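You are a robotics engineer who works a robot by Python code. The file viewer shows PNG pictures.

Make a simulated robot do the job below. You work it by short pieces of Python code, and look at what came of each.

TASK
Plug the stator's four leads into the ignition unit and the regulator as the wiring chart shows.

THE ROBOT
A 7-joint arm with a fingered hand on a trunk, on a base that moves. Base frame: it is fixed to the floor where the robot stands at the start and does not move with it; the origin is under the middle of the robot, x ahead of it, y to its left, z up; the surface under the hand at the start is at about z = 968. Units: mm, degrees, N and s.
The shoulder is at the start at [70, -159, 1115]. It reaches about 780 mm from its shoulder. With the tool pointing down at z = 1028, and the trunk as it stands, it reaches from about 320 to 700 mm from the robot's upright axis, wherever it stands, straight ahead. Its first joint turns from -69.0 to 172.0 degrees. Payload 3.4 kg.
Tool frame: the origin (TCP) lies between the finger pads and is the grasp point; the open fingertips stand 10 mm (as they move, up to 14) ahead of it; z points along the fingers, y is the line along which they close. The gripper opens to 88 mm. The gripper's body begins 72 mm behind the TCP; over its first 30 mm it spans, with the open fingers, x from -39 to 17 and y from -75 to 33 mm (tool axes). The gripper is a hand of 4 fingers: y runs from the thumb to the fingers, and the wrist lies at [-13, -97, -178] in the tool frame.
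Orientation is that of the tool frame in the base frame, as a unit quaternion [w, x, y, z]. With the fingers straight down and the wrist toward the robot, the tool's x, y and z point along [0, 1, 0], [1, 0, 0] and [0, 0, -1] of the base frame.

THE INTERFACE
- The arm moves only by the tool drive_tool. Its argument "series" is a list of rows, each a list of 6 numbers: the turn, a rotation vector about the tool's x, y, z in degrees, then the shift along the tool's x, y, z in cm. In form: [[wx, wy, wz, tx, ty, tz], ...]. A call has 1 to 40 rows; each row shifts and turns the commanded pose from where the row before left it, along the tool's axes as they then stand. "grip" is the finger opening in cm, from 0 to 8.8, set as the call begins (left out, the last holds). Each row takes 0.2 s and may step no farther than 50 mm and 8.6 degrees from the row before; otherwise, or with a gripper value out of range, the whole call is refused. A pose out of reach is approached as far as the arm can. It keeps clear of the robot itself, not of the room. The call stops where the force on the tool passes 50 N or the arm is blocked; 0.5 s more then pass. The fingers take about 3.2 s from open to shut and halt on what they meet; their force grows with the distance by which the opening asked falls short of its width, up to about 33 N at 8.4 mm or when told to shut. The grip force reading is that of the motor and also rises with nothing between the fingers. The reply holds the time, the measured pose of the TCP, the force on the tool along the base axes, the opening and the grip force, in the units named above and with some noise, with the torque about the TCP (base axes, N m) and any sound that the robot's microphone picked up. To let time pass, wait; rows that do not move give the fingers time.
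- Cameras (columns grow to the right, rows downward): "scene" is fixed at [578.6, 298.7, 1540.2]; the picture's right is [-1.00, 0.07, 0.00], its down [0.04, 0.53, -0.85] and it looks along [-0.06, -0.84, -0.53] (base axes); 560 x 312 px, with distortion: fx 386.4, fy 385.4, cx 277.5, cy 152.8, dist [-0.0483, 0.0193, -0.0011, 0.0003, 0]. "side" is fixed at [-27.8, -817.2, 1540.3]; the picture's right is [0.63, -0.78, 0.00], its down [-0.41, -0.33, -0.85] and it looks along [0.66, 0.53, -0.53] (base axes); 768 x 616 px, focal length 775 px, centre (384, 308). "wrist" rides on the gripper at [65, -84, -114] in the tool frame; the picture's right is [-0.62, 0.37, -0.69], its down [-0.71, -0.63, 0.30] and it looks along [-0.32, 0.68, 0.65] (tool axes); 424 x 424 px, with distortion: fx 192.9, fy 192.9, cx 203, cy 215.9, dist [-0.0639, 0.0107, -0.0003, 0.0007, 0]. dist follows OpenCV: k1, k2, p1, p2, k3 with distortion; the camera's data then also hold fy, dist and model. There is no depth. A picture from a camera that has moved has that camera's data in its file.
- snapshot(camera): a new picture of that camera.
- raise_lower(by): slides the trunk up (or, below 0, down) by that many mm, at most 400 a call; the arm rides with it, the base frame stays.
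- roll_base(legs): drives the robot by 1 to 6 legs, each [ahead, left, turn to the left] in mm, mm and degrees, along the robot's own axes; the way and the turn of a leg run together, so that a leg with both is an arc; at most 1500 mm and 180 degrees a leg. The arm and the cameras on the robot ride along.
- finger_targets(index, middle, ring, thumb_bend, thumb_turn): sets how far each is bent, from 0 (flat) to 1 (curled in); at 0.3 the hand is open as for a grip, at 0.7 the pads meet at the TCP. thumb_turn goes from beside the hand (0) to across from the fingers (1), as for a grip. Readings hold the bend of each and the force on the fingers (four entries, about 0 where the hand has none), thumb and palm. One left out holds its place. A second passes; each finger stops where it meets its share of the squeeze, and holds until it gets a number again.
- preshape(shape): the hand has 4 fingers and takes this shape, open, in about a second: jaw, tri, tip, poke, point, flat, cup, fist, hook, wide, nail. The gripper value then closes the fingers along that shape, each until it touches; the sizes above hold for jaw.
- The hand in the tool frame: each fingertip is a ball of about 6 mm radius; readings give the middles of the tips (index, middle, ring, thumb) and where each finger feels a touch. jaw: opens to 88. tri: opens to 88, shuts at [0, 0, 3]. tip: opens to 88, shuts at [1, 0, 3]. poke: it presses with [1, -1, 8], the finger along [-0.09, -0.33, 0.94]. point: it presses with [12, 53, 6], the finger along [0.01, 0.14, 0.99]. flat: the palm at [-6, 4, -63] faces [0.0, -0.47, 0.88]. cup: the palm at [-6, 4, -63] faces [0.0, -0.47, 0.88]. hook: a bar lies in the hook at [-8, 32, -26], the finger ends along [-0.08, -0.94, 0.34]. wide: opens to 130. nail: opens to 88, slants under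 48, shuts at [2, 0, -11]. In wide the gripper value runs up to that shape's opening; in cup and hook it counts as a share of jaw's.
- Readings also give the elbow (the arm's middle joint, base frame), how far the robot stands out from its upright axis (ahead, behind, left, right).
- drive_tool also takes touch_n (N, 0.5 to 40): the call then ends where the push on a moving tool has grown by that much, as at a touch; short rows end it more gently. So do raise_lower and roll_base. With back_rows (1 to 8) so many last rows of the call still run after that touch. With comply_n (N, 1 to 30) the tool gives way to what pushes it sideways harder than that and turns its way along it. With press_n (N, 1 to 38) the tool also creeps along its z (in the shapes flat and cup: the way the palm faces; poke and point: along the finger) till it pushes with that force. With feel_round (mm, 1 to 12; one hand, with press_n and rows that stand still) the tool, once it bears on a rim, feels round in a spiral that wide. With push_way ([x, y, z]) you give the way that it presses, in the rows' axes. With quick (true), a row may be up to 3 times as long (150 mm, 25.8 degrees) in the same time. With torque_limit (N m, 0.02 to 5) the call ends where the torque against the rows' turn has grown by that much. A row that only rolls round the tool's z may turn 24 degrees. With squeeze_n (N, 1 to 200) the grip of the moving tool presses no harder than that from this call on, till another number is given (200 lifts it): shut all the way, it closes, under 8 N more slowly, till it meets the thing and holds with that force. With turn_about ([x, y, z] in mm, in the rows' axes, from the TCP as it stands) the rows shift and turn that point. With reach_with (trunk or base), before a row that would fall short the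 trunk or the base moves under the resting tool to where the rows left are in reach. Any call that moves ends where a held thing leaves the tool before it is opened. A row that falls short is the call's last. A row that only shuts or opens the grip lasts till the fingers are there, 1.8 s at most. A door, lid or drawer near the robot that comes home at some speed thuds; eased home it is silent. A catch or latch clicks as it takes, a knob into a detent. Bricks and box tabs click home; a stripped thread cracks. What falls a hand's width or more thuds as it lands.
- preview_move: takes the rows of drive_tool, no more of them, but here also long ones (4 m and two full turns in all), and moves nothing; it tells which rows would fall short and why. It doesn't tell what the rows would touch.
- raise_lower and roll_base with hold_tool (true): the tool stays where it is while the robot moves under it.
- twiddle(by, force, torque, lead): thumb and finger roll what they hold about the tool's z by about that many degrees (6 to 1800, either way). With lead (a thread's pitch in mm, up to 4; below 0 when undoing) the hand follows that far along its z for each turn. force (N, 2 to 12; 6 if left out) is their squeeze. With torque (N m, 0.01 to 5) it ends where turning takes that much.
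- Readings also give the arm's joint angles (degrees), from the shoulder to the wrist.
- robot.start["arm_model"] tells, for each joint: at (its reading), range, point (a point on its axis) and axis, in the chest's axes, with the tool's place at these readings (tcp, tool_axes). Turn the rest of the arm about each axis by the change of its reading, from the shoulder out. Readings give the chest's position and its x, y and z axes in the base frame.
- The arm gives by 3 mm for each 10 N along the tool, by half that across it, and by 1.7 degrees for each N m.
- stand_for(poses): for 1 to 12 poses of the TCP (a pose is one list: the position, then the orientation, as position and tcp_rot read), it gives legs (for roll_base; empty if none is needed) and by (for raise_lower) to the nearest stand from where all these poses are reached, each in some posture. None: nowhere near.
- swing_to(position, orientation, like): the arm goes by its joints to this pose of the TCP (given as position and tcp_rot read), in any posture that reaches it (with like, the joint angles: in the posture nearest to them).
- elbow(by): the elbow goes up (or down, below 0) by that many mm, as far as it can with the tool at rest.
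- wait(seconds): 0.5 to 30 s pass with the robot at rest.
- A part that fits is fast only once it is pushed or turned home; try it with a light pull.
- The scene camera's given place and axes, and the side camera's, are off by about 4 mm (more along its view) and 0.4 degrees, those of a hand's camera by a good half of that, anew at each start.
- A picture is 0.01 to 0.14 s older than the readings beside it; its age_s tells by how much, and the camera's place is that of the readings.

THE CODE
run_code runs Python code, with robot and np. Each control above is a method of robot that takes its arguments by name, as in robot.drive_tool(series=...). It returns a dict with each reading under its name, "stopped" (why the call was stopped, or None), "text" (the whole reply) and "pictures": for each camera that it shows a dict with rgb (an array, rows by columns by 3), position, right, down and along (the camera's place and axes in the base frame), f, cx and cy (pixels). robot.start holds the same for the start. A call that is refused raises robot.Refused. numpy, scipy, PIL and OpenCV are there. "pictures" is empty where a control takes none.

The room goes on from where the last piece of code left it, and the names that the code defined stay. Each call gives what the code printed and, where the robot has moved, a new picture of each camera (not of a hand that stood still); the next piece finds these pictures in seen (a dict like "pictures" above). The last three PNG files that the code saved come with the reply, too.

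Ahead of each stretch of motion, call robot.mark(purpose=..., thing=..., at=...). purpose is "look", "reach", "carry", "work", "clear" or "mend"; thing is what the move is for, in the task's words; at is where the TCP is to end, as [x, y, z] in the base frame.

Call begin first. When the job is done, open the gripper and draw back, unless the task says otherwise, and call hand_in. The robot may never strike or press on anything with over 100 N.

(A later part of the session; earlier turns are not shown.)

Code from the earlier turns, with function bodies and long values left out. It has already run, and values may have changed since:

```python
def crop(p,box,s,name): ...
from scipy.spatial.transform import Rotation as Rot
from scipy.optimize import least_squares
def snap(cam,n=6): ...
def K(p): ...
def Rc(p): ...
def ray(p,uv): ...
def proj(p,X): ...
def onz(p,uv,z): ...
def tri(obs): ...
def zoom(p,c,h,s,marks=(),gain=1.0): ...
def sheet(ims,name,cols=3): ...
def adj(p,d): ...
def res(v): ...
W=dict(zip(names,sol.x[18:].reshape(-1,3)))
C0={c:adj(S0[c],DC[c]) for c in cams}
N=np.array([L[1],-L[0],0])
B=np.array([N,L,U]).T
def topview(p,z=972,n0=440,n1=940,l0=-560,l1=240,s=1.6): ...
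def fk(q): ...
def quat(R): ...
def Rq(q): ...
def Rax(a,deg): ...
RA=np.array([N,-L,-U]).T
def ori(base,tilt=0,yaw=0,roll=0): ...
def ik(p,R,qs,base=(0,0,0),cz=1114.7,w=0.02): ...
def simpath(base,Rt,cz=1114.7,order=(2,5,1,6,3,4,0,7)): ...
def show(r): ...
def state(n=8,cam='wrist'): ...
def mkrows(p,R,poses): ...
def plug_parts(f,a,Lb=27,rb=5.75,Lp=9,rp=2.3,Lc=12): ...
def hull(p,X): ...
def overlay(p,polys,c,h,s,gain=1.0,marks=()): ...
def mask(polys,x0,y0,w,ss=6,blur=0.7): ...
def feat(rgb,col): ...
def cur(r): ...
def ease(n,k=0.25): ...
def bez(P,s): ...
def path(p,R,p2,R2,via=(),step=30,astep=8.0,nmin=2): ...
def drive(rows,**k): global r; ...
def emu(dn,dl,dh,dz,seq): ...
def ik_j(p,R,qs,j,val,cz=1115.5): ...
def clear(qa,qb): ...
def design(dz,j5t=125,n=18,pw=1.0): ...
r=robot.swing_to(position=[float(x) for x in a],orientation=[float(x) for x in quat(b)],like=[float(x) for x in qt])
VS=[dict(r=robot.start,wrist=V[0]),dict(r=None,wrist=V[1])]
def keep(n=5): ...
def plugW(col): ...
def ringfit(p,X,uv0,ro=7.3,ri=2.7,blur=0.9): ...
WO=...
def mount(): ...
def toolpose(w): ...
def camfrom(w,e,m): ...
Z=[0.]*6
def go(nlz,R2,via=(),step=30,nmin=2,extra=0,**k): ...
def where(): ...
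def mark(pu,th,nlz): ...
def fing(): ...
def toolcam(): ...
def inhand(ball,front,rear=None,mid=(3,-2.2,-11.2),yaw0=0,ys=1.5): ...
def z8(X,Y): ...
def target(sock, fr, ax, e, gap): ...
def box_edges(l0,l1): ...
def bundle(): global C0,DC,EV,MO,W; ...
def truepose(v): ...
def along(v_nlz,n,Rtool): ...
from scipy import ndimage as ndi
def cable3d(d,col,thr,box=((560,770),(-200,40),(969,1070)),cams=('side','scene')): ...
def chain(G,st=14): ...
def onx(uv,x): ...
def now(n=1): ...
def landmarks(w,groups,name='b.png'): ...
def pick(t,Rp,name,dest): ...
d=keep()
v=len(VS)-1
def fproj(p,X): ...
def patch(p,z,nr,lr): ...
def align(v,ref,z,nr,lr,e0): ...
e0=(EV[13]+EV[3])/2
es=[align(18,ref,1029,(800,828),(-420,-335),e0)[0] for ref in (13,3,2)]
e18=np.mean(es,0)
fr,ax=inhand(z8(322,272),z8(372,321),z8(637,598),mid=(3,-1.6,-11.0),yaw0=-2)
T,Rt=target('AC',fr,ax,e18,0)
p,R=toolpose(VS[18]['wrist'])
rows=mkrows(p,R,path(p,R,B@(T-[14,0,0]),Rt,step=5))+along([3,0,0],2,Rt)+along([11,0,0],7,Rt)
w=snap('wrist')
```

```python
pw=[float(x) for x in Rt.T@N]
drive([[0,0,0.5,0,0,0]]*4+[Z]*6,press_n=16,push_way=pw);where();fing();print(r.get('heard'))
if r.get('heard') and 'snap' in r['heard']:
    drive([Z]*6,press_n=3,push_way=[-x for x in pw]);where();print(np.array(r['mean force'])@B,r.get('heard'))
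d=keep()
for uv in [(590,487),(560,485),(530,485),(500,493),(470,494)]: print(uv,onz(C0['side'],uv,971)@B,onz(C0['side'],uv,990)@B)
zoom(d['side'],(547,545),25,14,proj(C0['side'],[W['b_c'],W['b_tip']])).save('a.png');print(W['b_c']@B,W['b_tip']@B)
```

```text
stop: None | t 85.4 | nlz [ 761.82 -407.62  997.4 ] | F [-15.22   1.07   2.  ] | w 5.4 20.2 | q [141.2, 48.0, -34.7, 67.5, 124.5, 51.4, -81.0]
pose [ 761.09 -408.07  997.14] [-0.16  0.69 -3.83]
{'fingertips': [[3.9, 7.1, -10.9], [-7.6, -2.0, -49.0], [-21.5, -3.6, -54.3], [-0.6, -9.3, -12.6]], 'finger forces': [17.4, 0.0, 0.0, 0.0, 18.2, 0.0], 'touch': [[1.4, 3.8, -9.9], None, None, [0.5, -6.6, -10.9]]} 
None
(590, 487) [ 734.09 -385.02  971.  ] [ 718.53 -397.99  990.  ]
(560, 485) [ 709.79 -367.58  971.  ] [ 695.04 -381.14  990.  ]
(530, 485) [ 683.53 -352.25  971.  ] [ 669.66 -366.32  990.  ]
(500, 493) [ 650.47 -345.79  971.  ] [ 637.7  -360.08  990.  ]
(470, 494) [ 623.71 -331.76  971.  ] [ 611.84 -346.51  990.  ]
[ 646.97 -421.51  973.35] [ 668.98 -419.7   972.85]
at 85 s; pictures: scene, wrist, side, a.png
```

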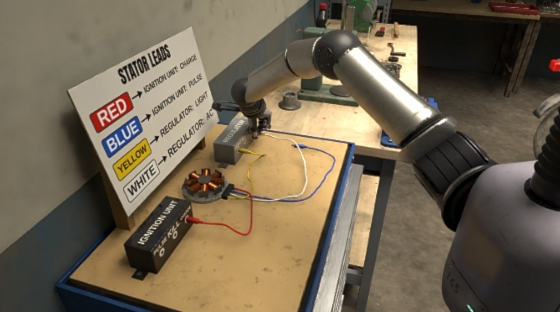

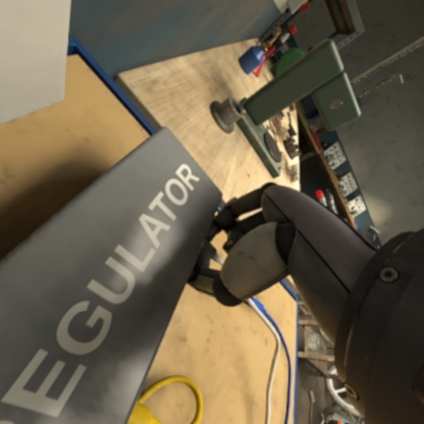

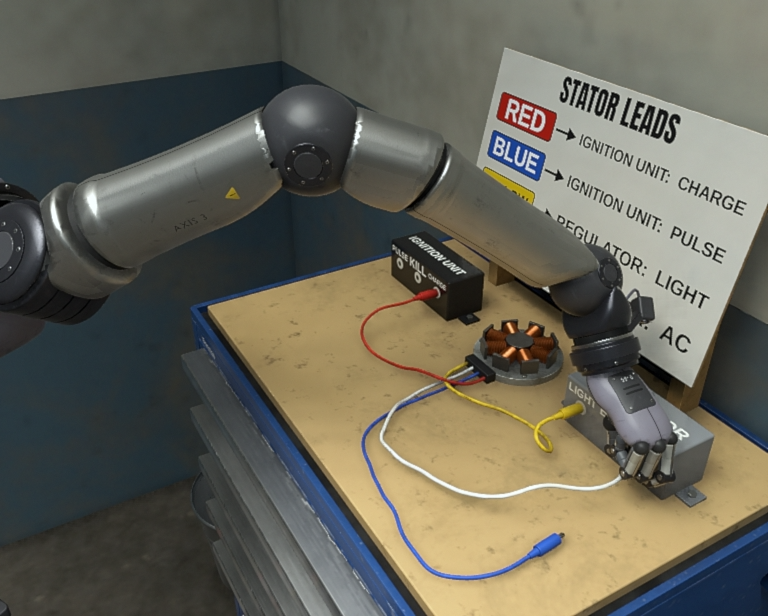

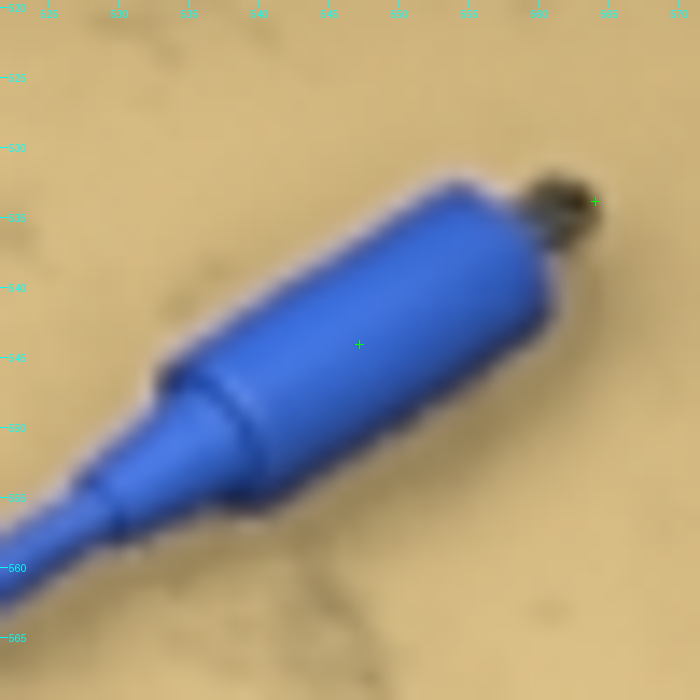

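```python
zoom(d['wrist'],(200,250),60,8,gain=1.6).save('b.png')
drive(along([0,0.3,0.5],2,Rt)+[Z]*5,press_n=20,push_way=pw,grip=0,squeeze_n=24);where();fing();print(r.get('heard'),np.array(r['mean force'])@B)
w=snap('wrist');zoom(w,(200,250),60,8,gain=1.6).save('a.png')
```

```text
stop: None | t 87.4 | nlz [ 766.16 -405.83  997.7 ] | F [-15.89   2.53  -0.1 ] | w 5.7 23.9 | q [140.0, 48.4, -33.3, 65.8, 124.8, 52.3, -81.5]
pose [ 765.45 -406.19  997.23] [-0.18  0.7  -3.87]
{'fingertips': [[3.9, 7.1, -10.9], [-7.6, -2.0, -49.0], [-21.5, -3.6, -54.3], [-0.6, -9.3, -12.6]], 'finger forces': [19.0, 0.1, 0.0, 0.1, 21.2, 0.0], 'touch': [[2.3, 3.7, -9.6], None, None, [0.2, -6.6, -12.4]]} 
snap [-16.27   2.9    0.57]
at 87 s; pictures: scene, wrist, side, b.png, a.png
```

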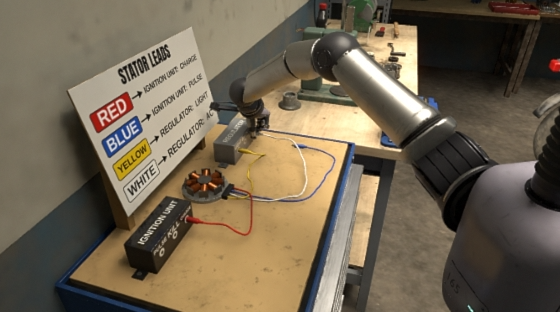

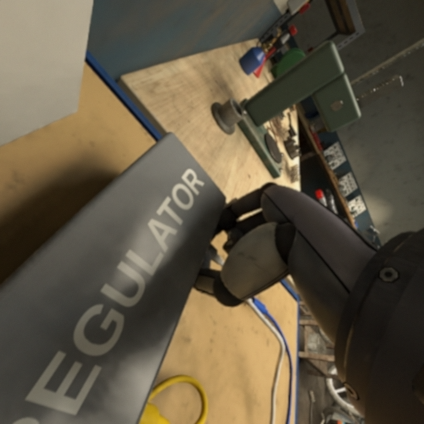

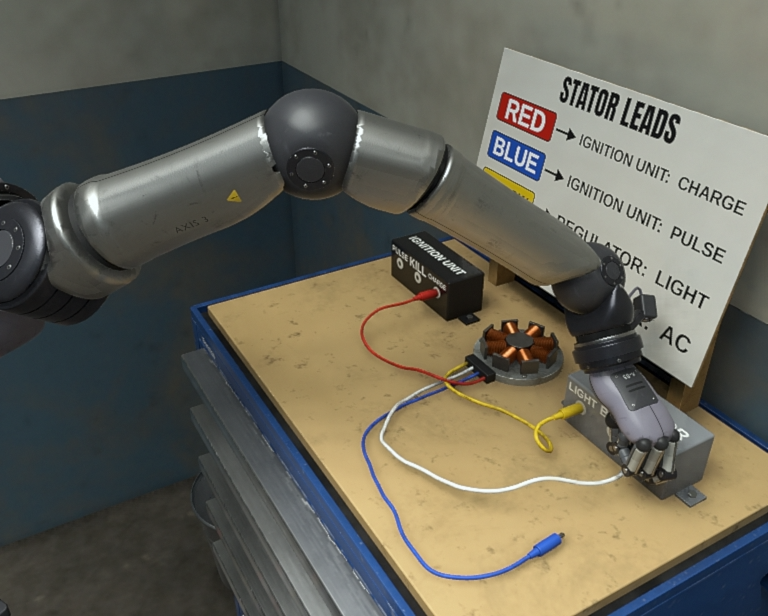

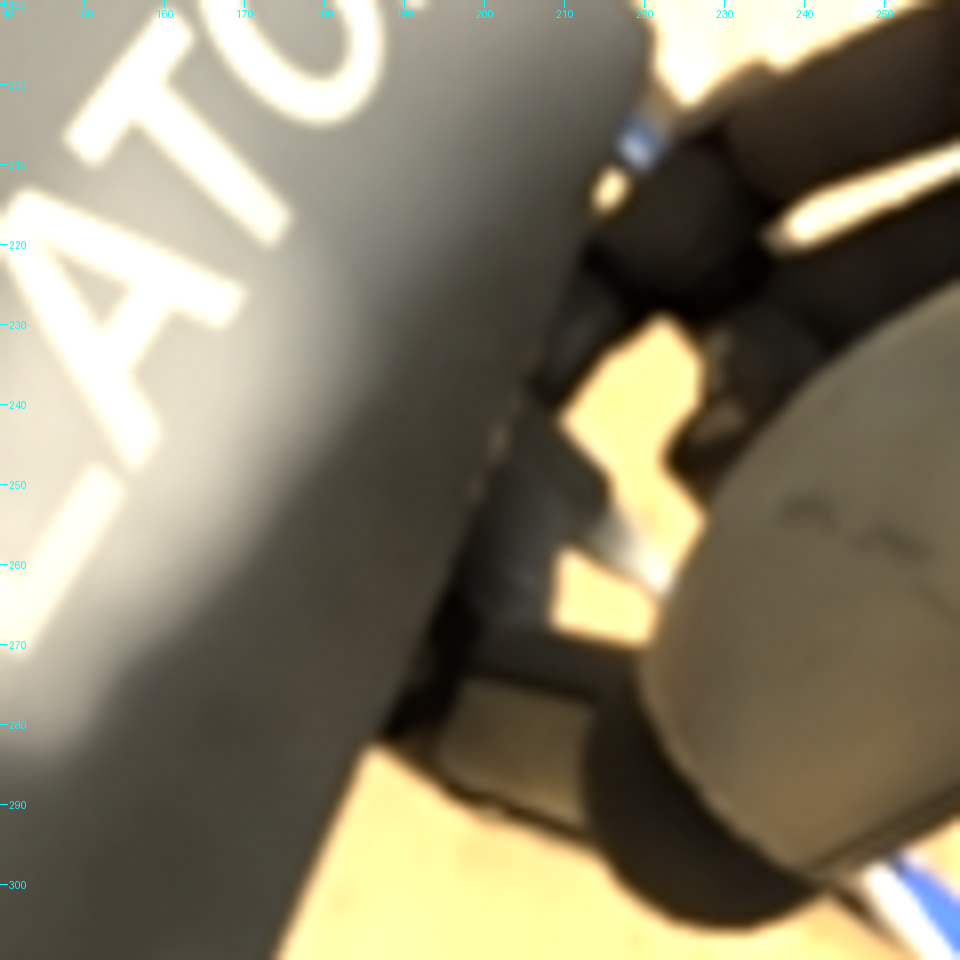

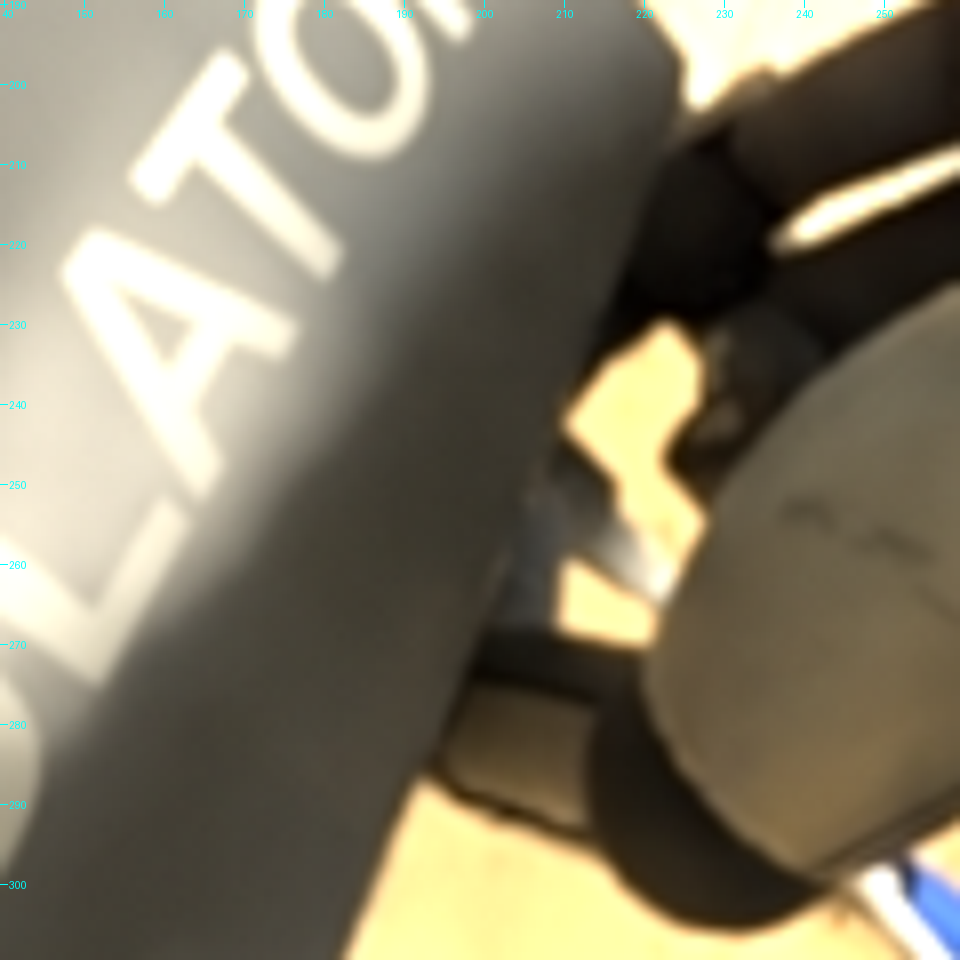

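```python
drive([Z]*7,press_n=3,push_way=[-x for x in pw]);where();print(np.array(r['mean force'])@B,r.get('heard'))
held=(np.array(r['force'])@N>1.8) and now()[0]@N>T[0]-3.5
print('held',held)
Rbl=ori(RA,0.25,4.7)
def to_blue():
    global d,w
    mark('clear','white lead',[740,-410,1035])
    drive([Z],grip=1.8)
    mark('reach','blue lead',[638.7,-423.4,993])
    go([638.7,-423.4,993],Rbl,via=[[762,-406,1055],[645,-423,1060]],step=17);where()
    d=keep();v=len(VS)-1;w=camfrom(d['wrist'],EV[3],MO);print(v)
    landmarks(w,[['b_c','b_tip']])
    zoom(d['side'],(610,450),70,7,gain=1.1).save('a.png')
if held: to_blue()
```

```text
stop: None | t 89.0 | nlz [ 762.83 -404.44  997.6 ] | F [ 5.18 -0.35 -0.3 ] | w 5.6 23.9 | q [143.6, 46.8, -36.4, 70.8, 123.6, 50.1, -79.6]
pose [ 761.68 -404.44  997.27] [-0.18  0.44 -3.5 ]
[-0.59  0.2   0.44] None
held True
stop: None | t 91.7 | nlz [ 763.13 -404.64  997.9 ] | F [-0.46  0.36 -0.6 ] | w 17.8 0.0 | q [143.2, 47.1, -35.9, 70.1, 123.6, 50.5, -79.9]
stop: None | t 94.8 | nlz [ 634.08 -424.21  992.5 ] | F [-0.73 -0.6   0.8 ] | w 17.7 0.1 | q [150.5, 32.2, -64.2, 103.8, 126.8, 16.0, -82.5]
pose [ 633.41 -424.43  991.88] [0.1  0.08 4.61]
20
['b_c', 'b_tip'] [[175.3, 243.9], [155.9, 225.0]] origin [141. 209.]
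at 95 s; pictures: scene, wrist, side, b.png, a.png
```

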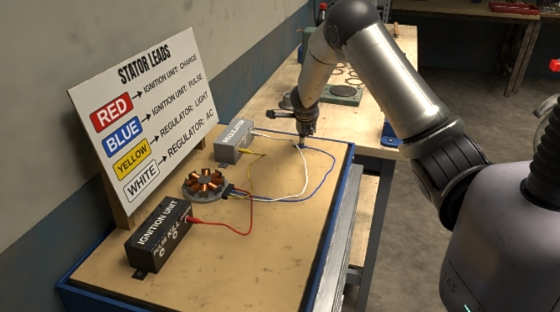

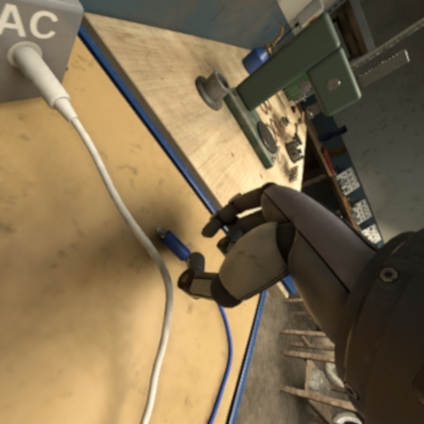

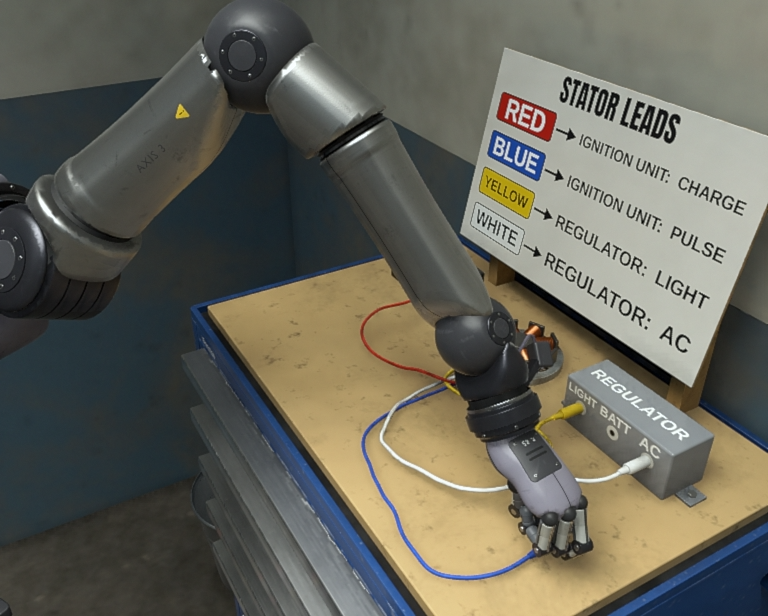

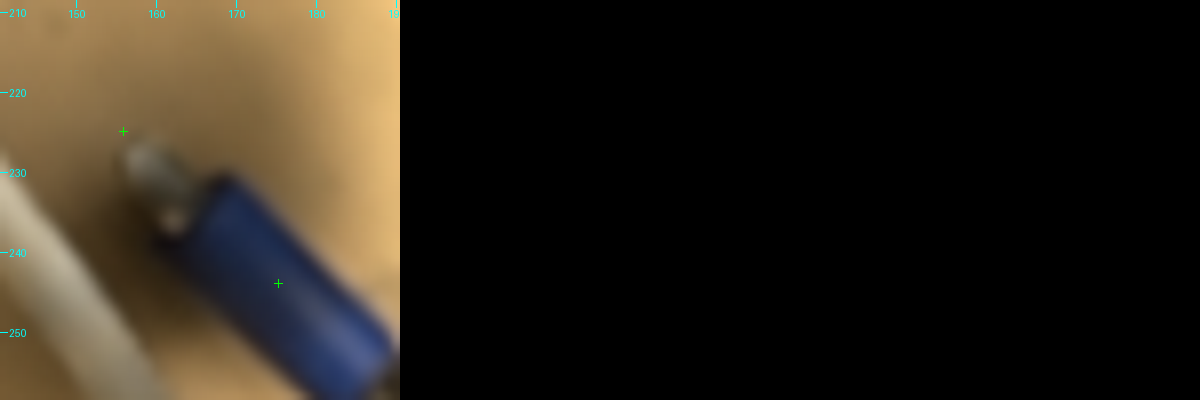

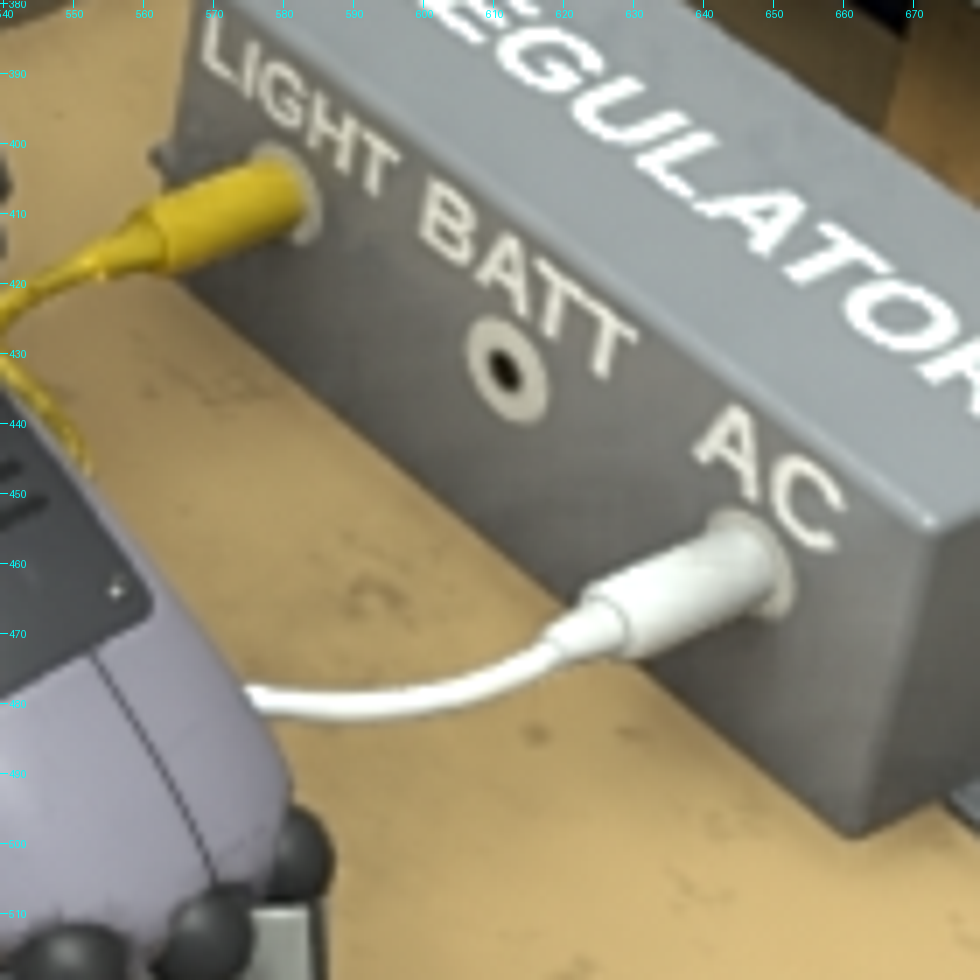

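```python
mark('reach','blue lead',[637.7,-423.4,970.5])
pick([637.7,-423.4,973],Rbl,'blue lead',[733,68,999])
```

```text
stop: None | t 95.9 | nlz [ 639.18 -422.44  975.  ] | F [-0.01 -1.08  0.1 ] | w 17.7 0.2 | q [145.1, 33.0, -62.4, 103.1, 126.3, 12.9, -78.4]
pose [ 639.5  -423.24  973.97] [-0.24 -0.37  4.62]
stop: None | t 97.4 | nlz [ 640.24 -422.68  971.1 ] | F [-0.12 -0.8   2.7 ] | w 18.0 0.1 | q [143.9, 33.4, -62.0, 102.9, 126.2, 12.1, -77.5]
pose [ 639.45 -423.58  969.88] [-0.29 -0.46  4.65]
{'fingertips': [[2.4, 15.2, -10.2], [-7.5, -4.4, -40.2], [-21.0, -5.9, -47.2], [1.7, -16.5, -11.0]], 'finger forces': [1.9, 0.0, 0.0, 0.1, 1.2, 0.0], 'touch': [[5.0, 11.8, -4.0], None, None, [-0.9, -11.7, -4.8]]} 
stop: None | t 99.2 | nlz [ 640.96 -421.76  969.6 ] | F [0.84 0.33 3.9 ] | w 7.6 5.4 | q [143.8, 33.4, -62.1, 103.0, 126.1, 12.0, -77.4]
{'fingertips': [[2.9, 8.6, -10.8], [-6.4, -2.5, -47.2], [-21.0, -6.3, -52.3], [1.9, -12.3, -11.6]], 'finger forces': [6.7, 0.1, 0.0, 0.1, 4.2, 0.0], 'touch': [[3.4, 5.7, -7.6], None, None, [1.7, -5.5, -11.0]]} 
stop: None | t 100.9 | nlz [ 636.67 -420.95  996.  ] | F [ 0.12 -0.6  -1.6 ] | w 6.2 15.8 | q [150.8, 31.3, -64.2, 104.8, 125.2, 15.7, -80.4]
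pose [ 635.61 -421.38  995.29] [-0.22 -0.48  4.61]
{'fingertips': [[4.0, 8.6, -11.0], [-7.6, -2.2, -49.0], [-21.5, -4.3, -54.9], [1.8, -10.1, -12.6]], 'finger forces': [13.0, 0.0, 0.0, 0.0, 12.8, 0.0], 'touch': [[3.9, 4.6, -11.4], None, None, [2.0, -6.7, -11.1]]}
at 101 s; pictures: scene, wrist, side, c.png, a.png
```

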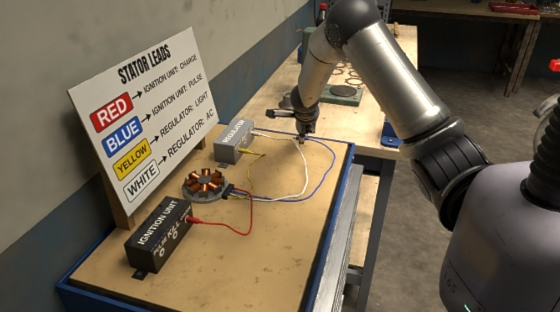

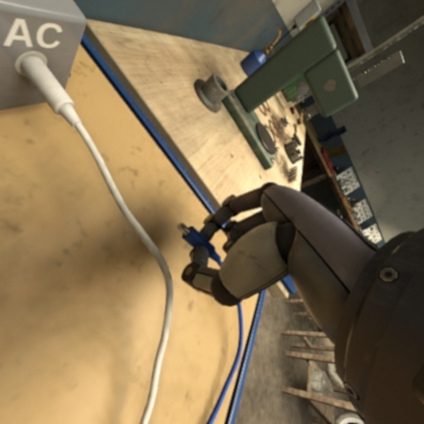

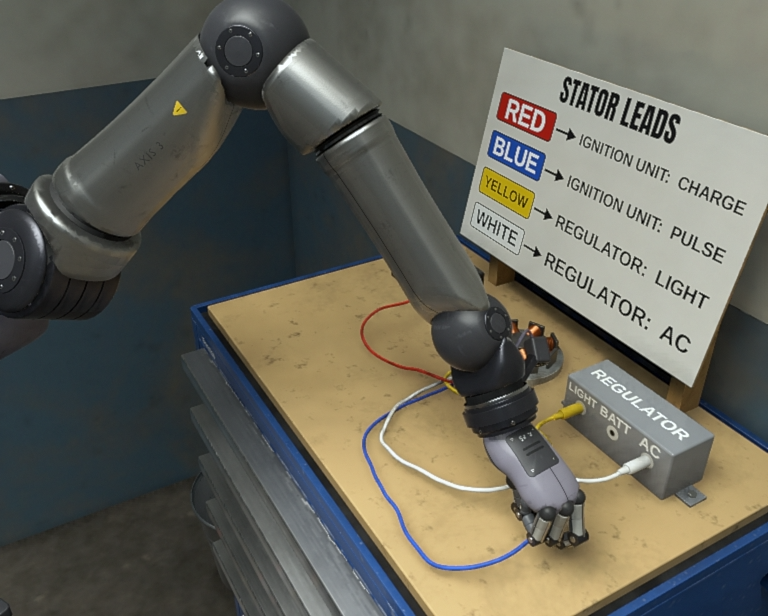

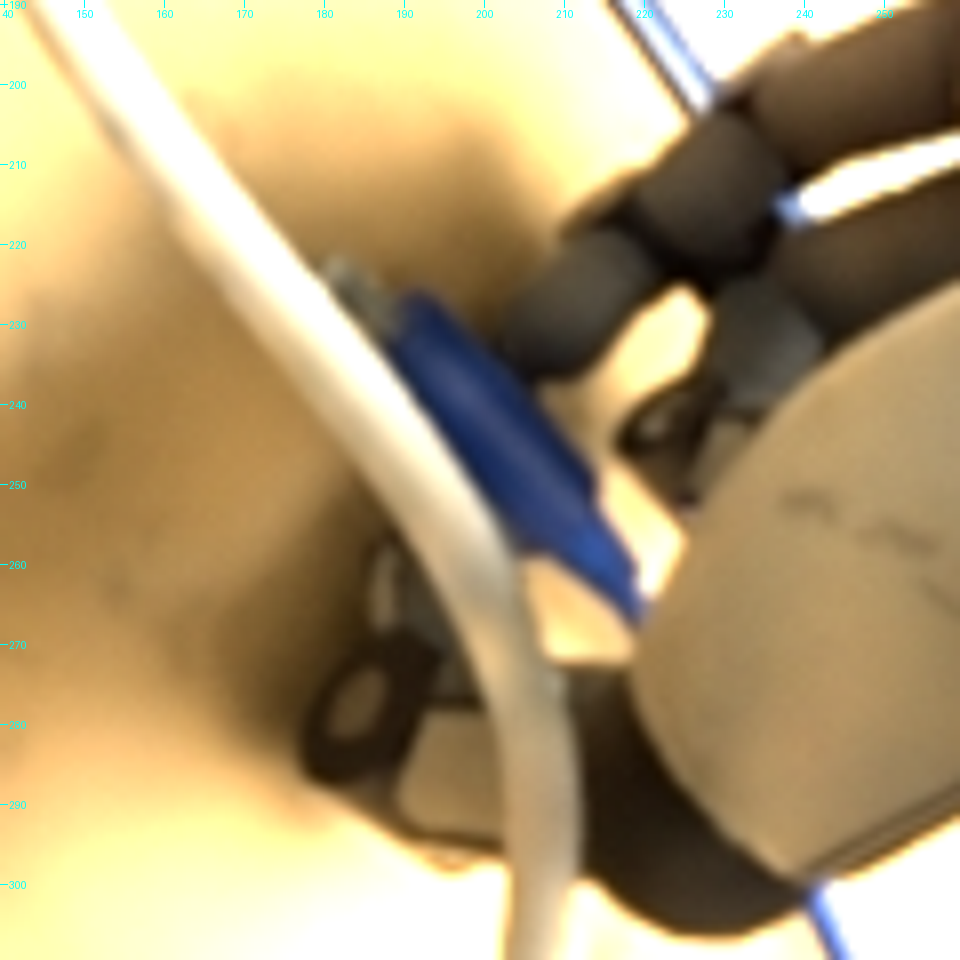

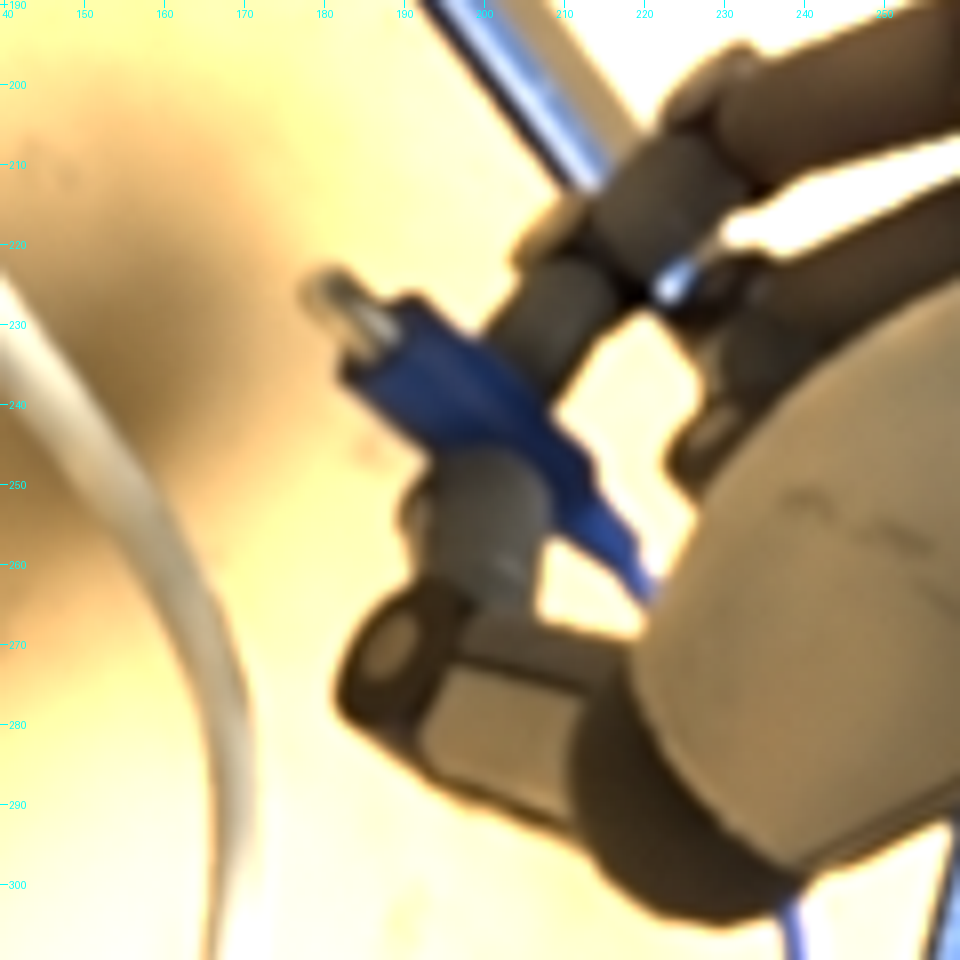

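```python
p,R=now();t1=[680,68,1000];R1=ori(RA,0,-4)
pp=path(p,R,B@t1,R1,[B@[634,-430,1150],B@[645,-170,1165],B@[660,60,1100]],step=23)
print([np.round(a@B).tolist() for a,b in pp[::3]])
rows=mkrows(p,R,pp)
pv=robot.preview_move(series=rows+mkrows(*pp[-1],[(B@[772,68,998],ori(RA,0,-8))]))['text'];print(len(rows),pv)
if pv.startswith('every'):
    mark('carry','blue lead',t1)
    drive(rows+[Z]);where();fing()
    d=keep();v=len(VS)-1;print(v);zoom(d['wrist'],(200,250),60,8,gain=1.8).save('a.png')
    w=camfrom(d['wrist'],EV[6],MO);landmarks(w,[['PULSE'],['KILL'],['i_fbl'],['i_ftr'],['i_fbr'],['r_ftl']])
```

```text
[[636.0, -422.0, 1000.0], [635.0, -418.0, 1030.0], [636.0, -388.0, 1076.0], [639.0, -330.0, 1108.0], [642.0, -264.0, 1122.0], [646.0, -197.0, 1125.0], [651.0, -130.0, 1119.0], [656.0, -65.0, 1104.0], [663.0, -3.0, 1080.0], [671.0, 47.0, 1044.0], [678.0, 66.0, 1012.0]]
33 every row is in reach
fingertips at the last pose, as now bent (base frame): [[745.0, -226.0, 1010.0], [740.0, -212.0, 1048.0], [729.0, -203.0, 1054.0], [752.0, -209.0, 1011.0]]
stop: None | t 108.3 | nlz [ 681.07   68.26 1001.3 ] | F [-0.32 -0.55 -0.4 ] | w 5.3 15.9 | q [135.8, 1.1, 8.1, 95.5, 142.9, 71.0, -29.9]
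pose [ 680.17   67.56 1000.31] [ 0.03  0.01 -4.21]
{'fingertips': [[4.3, 7.0, -11.7], [-7.6, -2.2, -49.0], [-21.5, -4.3, -54.9], [2.6, -11.1, -11.4]], 'finger forces': [14.5, 0.0, 0.0, 0.0, 14.0, 0.0], 'touch': [[3.4, 4.3, -9.8], None, None, [2.1, -6.8, -11.2]]} 
22
['PULSE'] [[86.5, 142.6]] origin [ 61. 118.]
['KILL'] [[132.8, 114.5]] origin [108.  89.]
['i_fbl'] [[39.4, 190.5]] origin [ 14. 165.]
['i_ftr'] [[191.3, 68.3]] origin [166.  43.]
['i_fbr'] [[155.6, 110.6]] origin [131.  86.]
['r_ftl'] [[239.4, 47.8]] origin [214.  23.]
at 108 s; pictures: scene, wrist, side, a.png, b.png
```

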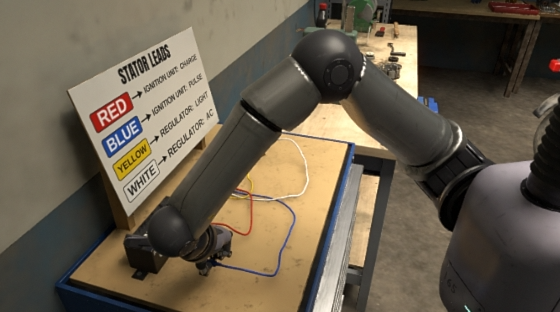

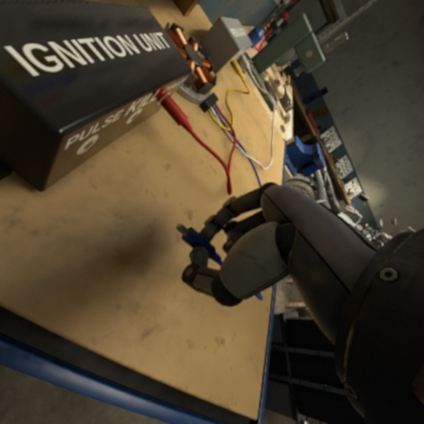

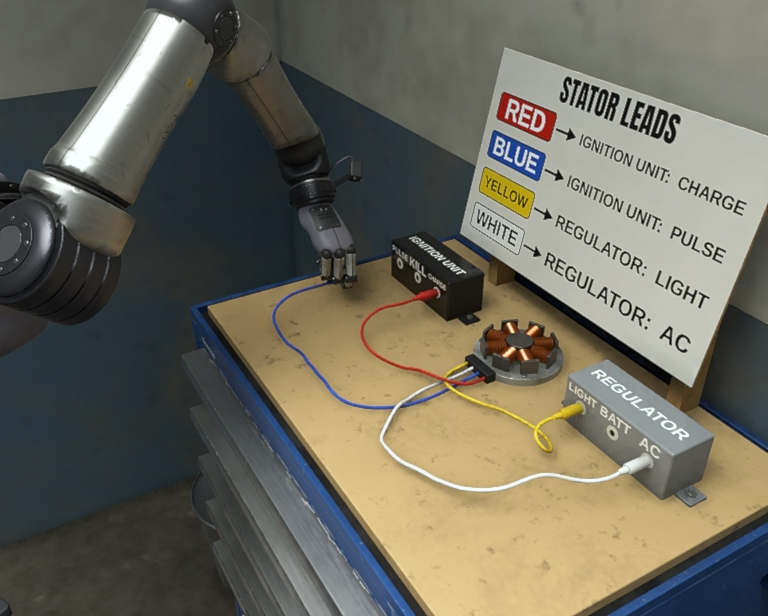

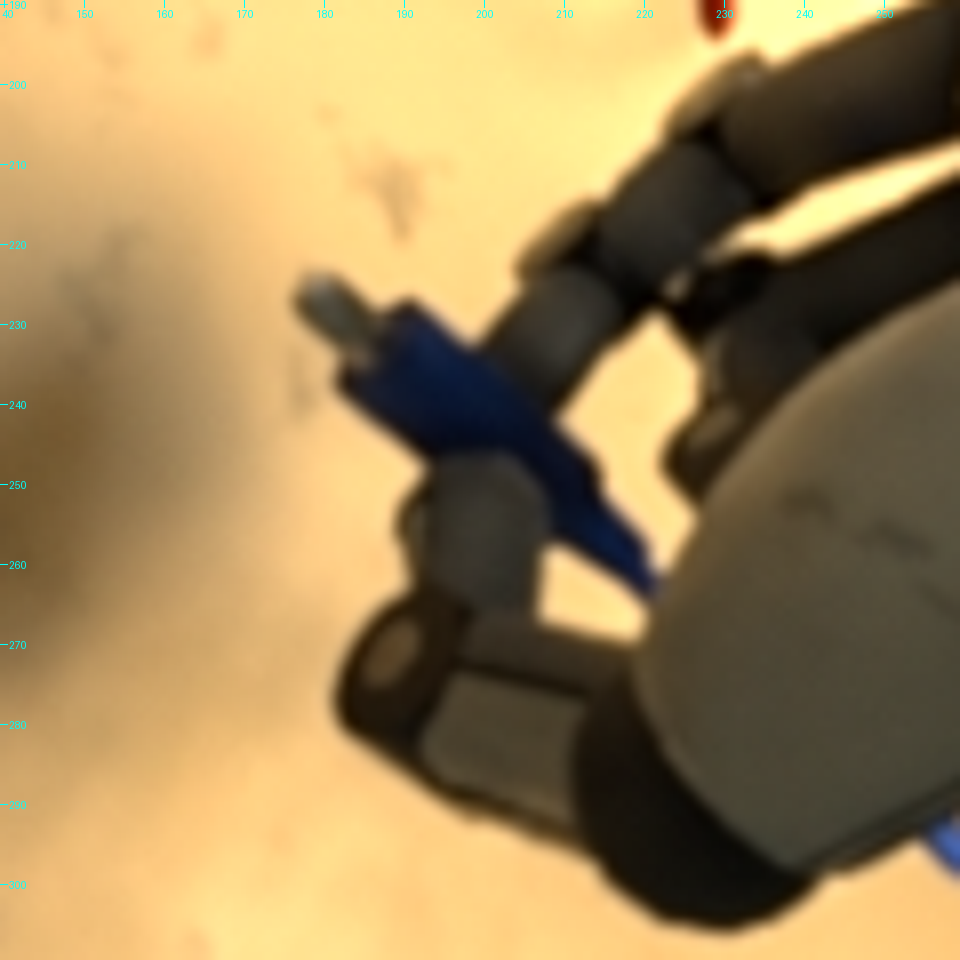

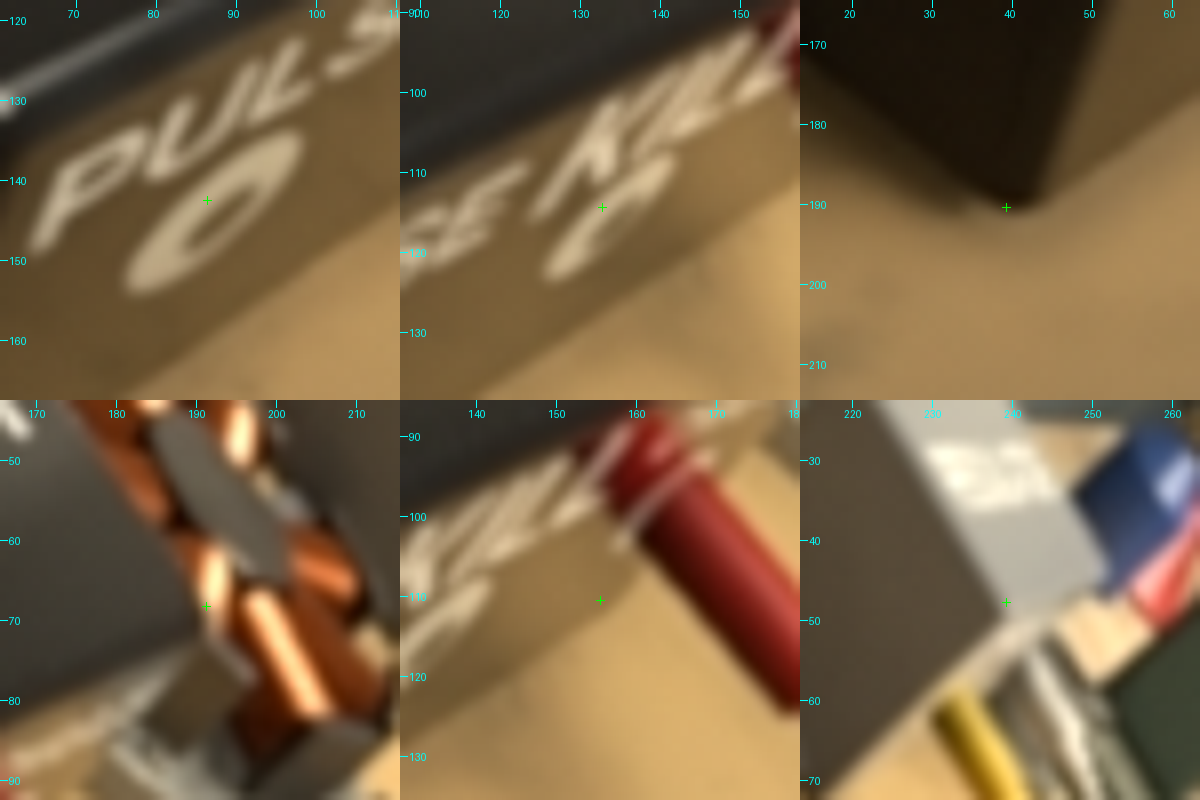

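```python
WO[22]=dict(PULSE=ringfit(w,W['PULSE'],(87.8,144)),KILL=(134.0,115.4),CHARGE=(164.2,98.0),i_fbl=(40.3,191.3),r_ftl=(239.6,49.2))
print(WO[22]);bundle()
fr,ax=inhand(z8(321,298),z8(371,337),z8(652,585),mid=(3,-1.6,-11.1),yaw0=-6)
T,Rt=target('PULSE',fr,ax,EV[22],0);print(T,np.degrees(Rot.from_matrix(Rt@RA.T).as_rotvec())@B)
p,R=toolpose(VS[22]['wrist']);t1=T-[14,0,0]
mark('carry','blue lead',t1)
drive(mkrows(p,R,path(p,R,B@t1,Rt,step=13))+[Z]);where();fing()
d=keep();v=len(VS)-1;print(v);zoom(d['wrist'],(200,250),60,8,gain=1.8).save('a.png')
for z in [1028,1028.5,1029,1029.5]:
    Ps=[patch(camfrom(VS[k]['wrist'],EV[k],MO),z,(800,828),(-40,85)) for k in (22,)]+[patch(C0['side'],z,(800,828),(-40,85))]
    print(z,round((Ps[0]*Ps[1]).mean(),3))
e23,c=align(v,22,1029,(800,828),(-40,85),EV[22]);print(e23,c)
EV[v]=e23;pt,Rtt=truepose(v);print('tip - socket',(pt+Rtt@(fr+ax*9)-W['PULSE'])@B,np.degrees(Rtt@ax@B))
```

```text
{'PULSE': array([ 87.79, 144.22]), 'KILL': (134.0, 115.4), 'CHARGE': (164.2, 98.0), 'i_fbl': (40.3, 191.3), 'r_ftl': (239.6, 49.2)}
side rms 0.26 r_fbr 0.66 | scene rms 0.19 r_ftl 0.61 | 0 rms 0.21 w_tip 0.55 | 1 rms 0.19 r_c 0.44 | 2 rms 0.33 r_ftl 0.99 | 3 rms 0.38 r_ftl 1.12 | 6 rms 0.29 y_tip 0.57 | 7 rms 0.24 i_ftr 0.57 | 13 rms 0.41 r_fbr 0.92 | 15 rms 0.25 w_tip 0.71 | 22 rms 0.2 r_ftl 0.43 | 
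cost 44.24199144882177 mount [-0.38 -1.59  0.7   0.04 -0.26  0.07]
0 [ 1.66 -2.22 -7.34 -0.26  0.1   0.01]
1 [ 1.41 -1.91 -7.92 -0.2   0.18 -0.09]
2 [ 1.47 -0.52 -8.8  -0.15  0.28 -0.22]
3 [ 1.38 -0.7  -8.85 -0.03  0.26 -0.27]
6 [ 1.4  -0.52 -8.8  -0.13  0.29 -0.22]
7 [ 1.04 -1.68 -7.87 -0.21  0.31 -0.22]
13 [ 2.09 -0.07 -9.49 -0.01  0.35 -0.26]
15 [ 0.68 -0.52 -8.52 -0.16  0.27 -0.2 ]
22 [ 2.44 -0.65 -9.01 -0.16  0.33 -0.14]
fit [ 15.81  -1.6  -10.95  -6.52  -0.06] ball [ 25.27  -4.14 -10.98] cost 1.8
[761.4   69.71 998.92] [ 0.17 -0.26 -6.38]
stop: None | t 110.2 | nlz [ 750.72   71.45 1001.4 ] | F [ 0.93 -0.18  0.1 ] | w 5.4 16.2 | q [125.5, 3.2, 6.0, 74.4, 143.2, 78.6, -37.8]
pose [ 749.51   70.56 1000.28] [ 0.14 -0.14 -6.01]
{'fingertips': [[4.3, 7.0, -11.7], [-7.6, -2.2, -49.0], [-21.5, -4.3, -54.9], [2.6, -11.1, -11.4]], 'finger forces': [14.8, 0.0, 0.0, 0.0, 14.1, 0.1], 'touch': [[3.4, 3.9, -10.2], None, None, [2.7, -7.0, -11.5]]} 
23
1028 0.67
1028.5 0.839
1029 0.691
1029.5 0.432
[ 1.49 -0.43 -9.2  -0.17  0.16 -0.1 ] 36.875284251035495
tip - socket [-4.61  0.33  0.85] [57.29  0.4  -0.01]
at 110 s; pictures: scene, wrist, side, a.png
```

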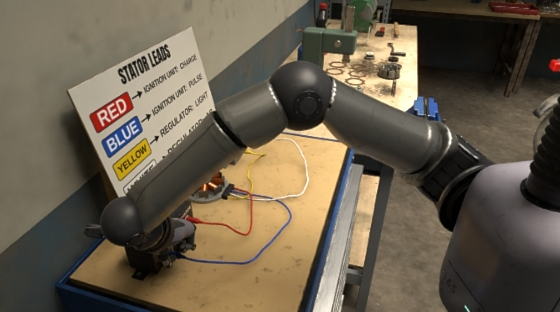

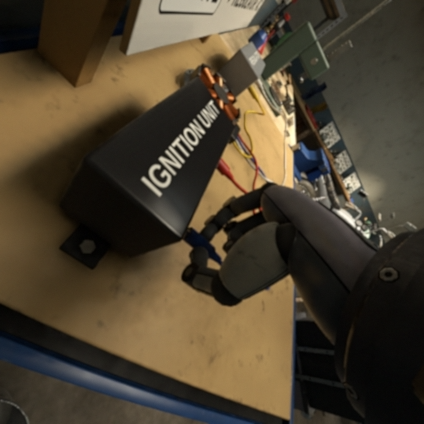

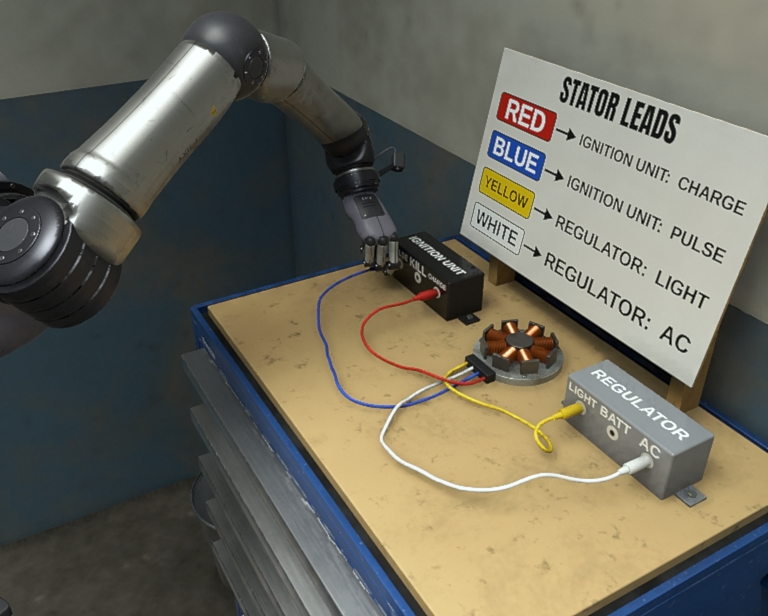

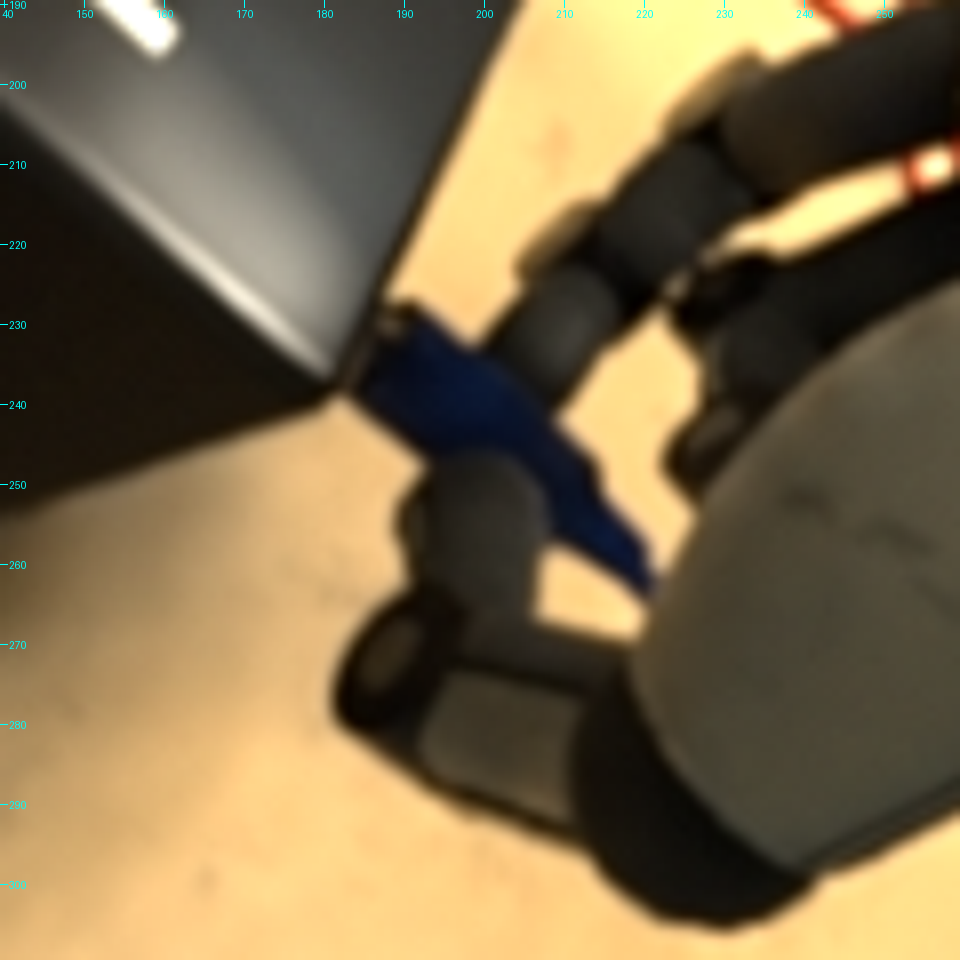

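```python
mark('work','blue lead',T+[1.5,0,0])
drive(along([3,-0.3,-0.8],2,Rt)+along([10.8,0,0],7,Rt),touch_n=7,grip=0,squeeze_n=22);where();fing()
pw=[float(x) for x in Rt.T@N]
if r['stopped'] is None and now()[0]@N>757.3:
    drive([[0,0,0.4,0,0,0]]*4+[Z]*6,press_n=18,push_way=pw);where();fing();print(r.get('heard'))
w=snap('wrist');zoom(w,(200,250),60,8,gain=2).save('a.png')
```

```text
stop: None | t 112.5 | nlz [759.55  70.8  999.  ] | F [-6.72  0.18 -0.2 ] | w 5.6 22.1 | q [123.4, 3.7, 5.9, 70.8, 142.8, 79.7, -39.2]
pose [758.98  70.91 998.04] [ 0.02 -0.18 -5.95]
{'fingertips': [[2.3, 7.2, -11.7], [-7.6, -2.2, -49.0], [-21.5, -4.3, -54.9], [2.2, -9.9, -12.0]], 'finger forces': [20.2, 0.0, 0.0, 0.0, 20.2, 0.0], 'touch': [[2.1, 4.1, -10.7], None, None, [2.4, -7.1, -10.7]]} 
stop: None | t 114.7 | nlz [765.74  70.62 998.7 ] | F [-11.69   0.83   0.4 ] | w 4.8 22.0 | q [121.1, 4.0, 5.9, 66.5, 143.4, 82.0, -39.6]
pose [765.01  69.98 998.65] [-0.22 -0.14 -7.75]
{'fingertips': [[2.3, 7.2, -11.7], [-7.6, -2.2, -49.0], [-21.5, -4.3, -54.9], [0.7, -10.0, -12.3]], 'finger forces': [20.2, 0.1, 0.0, 0.0, 19.1, 0.0], 'touch': [[2.5, 3.4, -9.5], None, None, [0.6, -7.0, -11.1]]} 
snap
at 115 s; pictures: scene, wrist, side, a.png
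```

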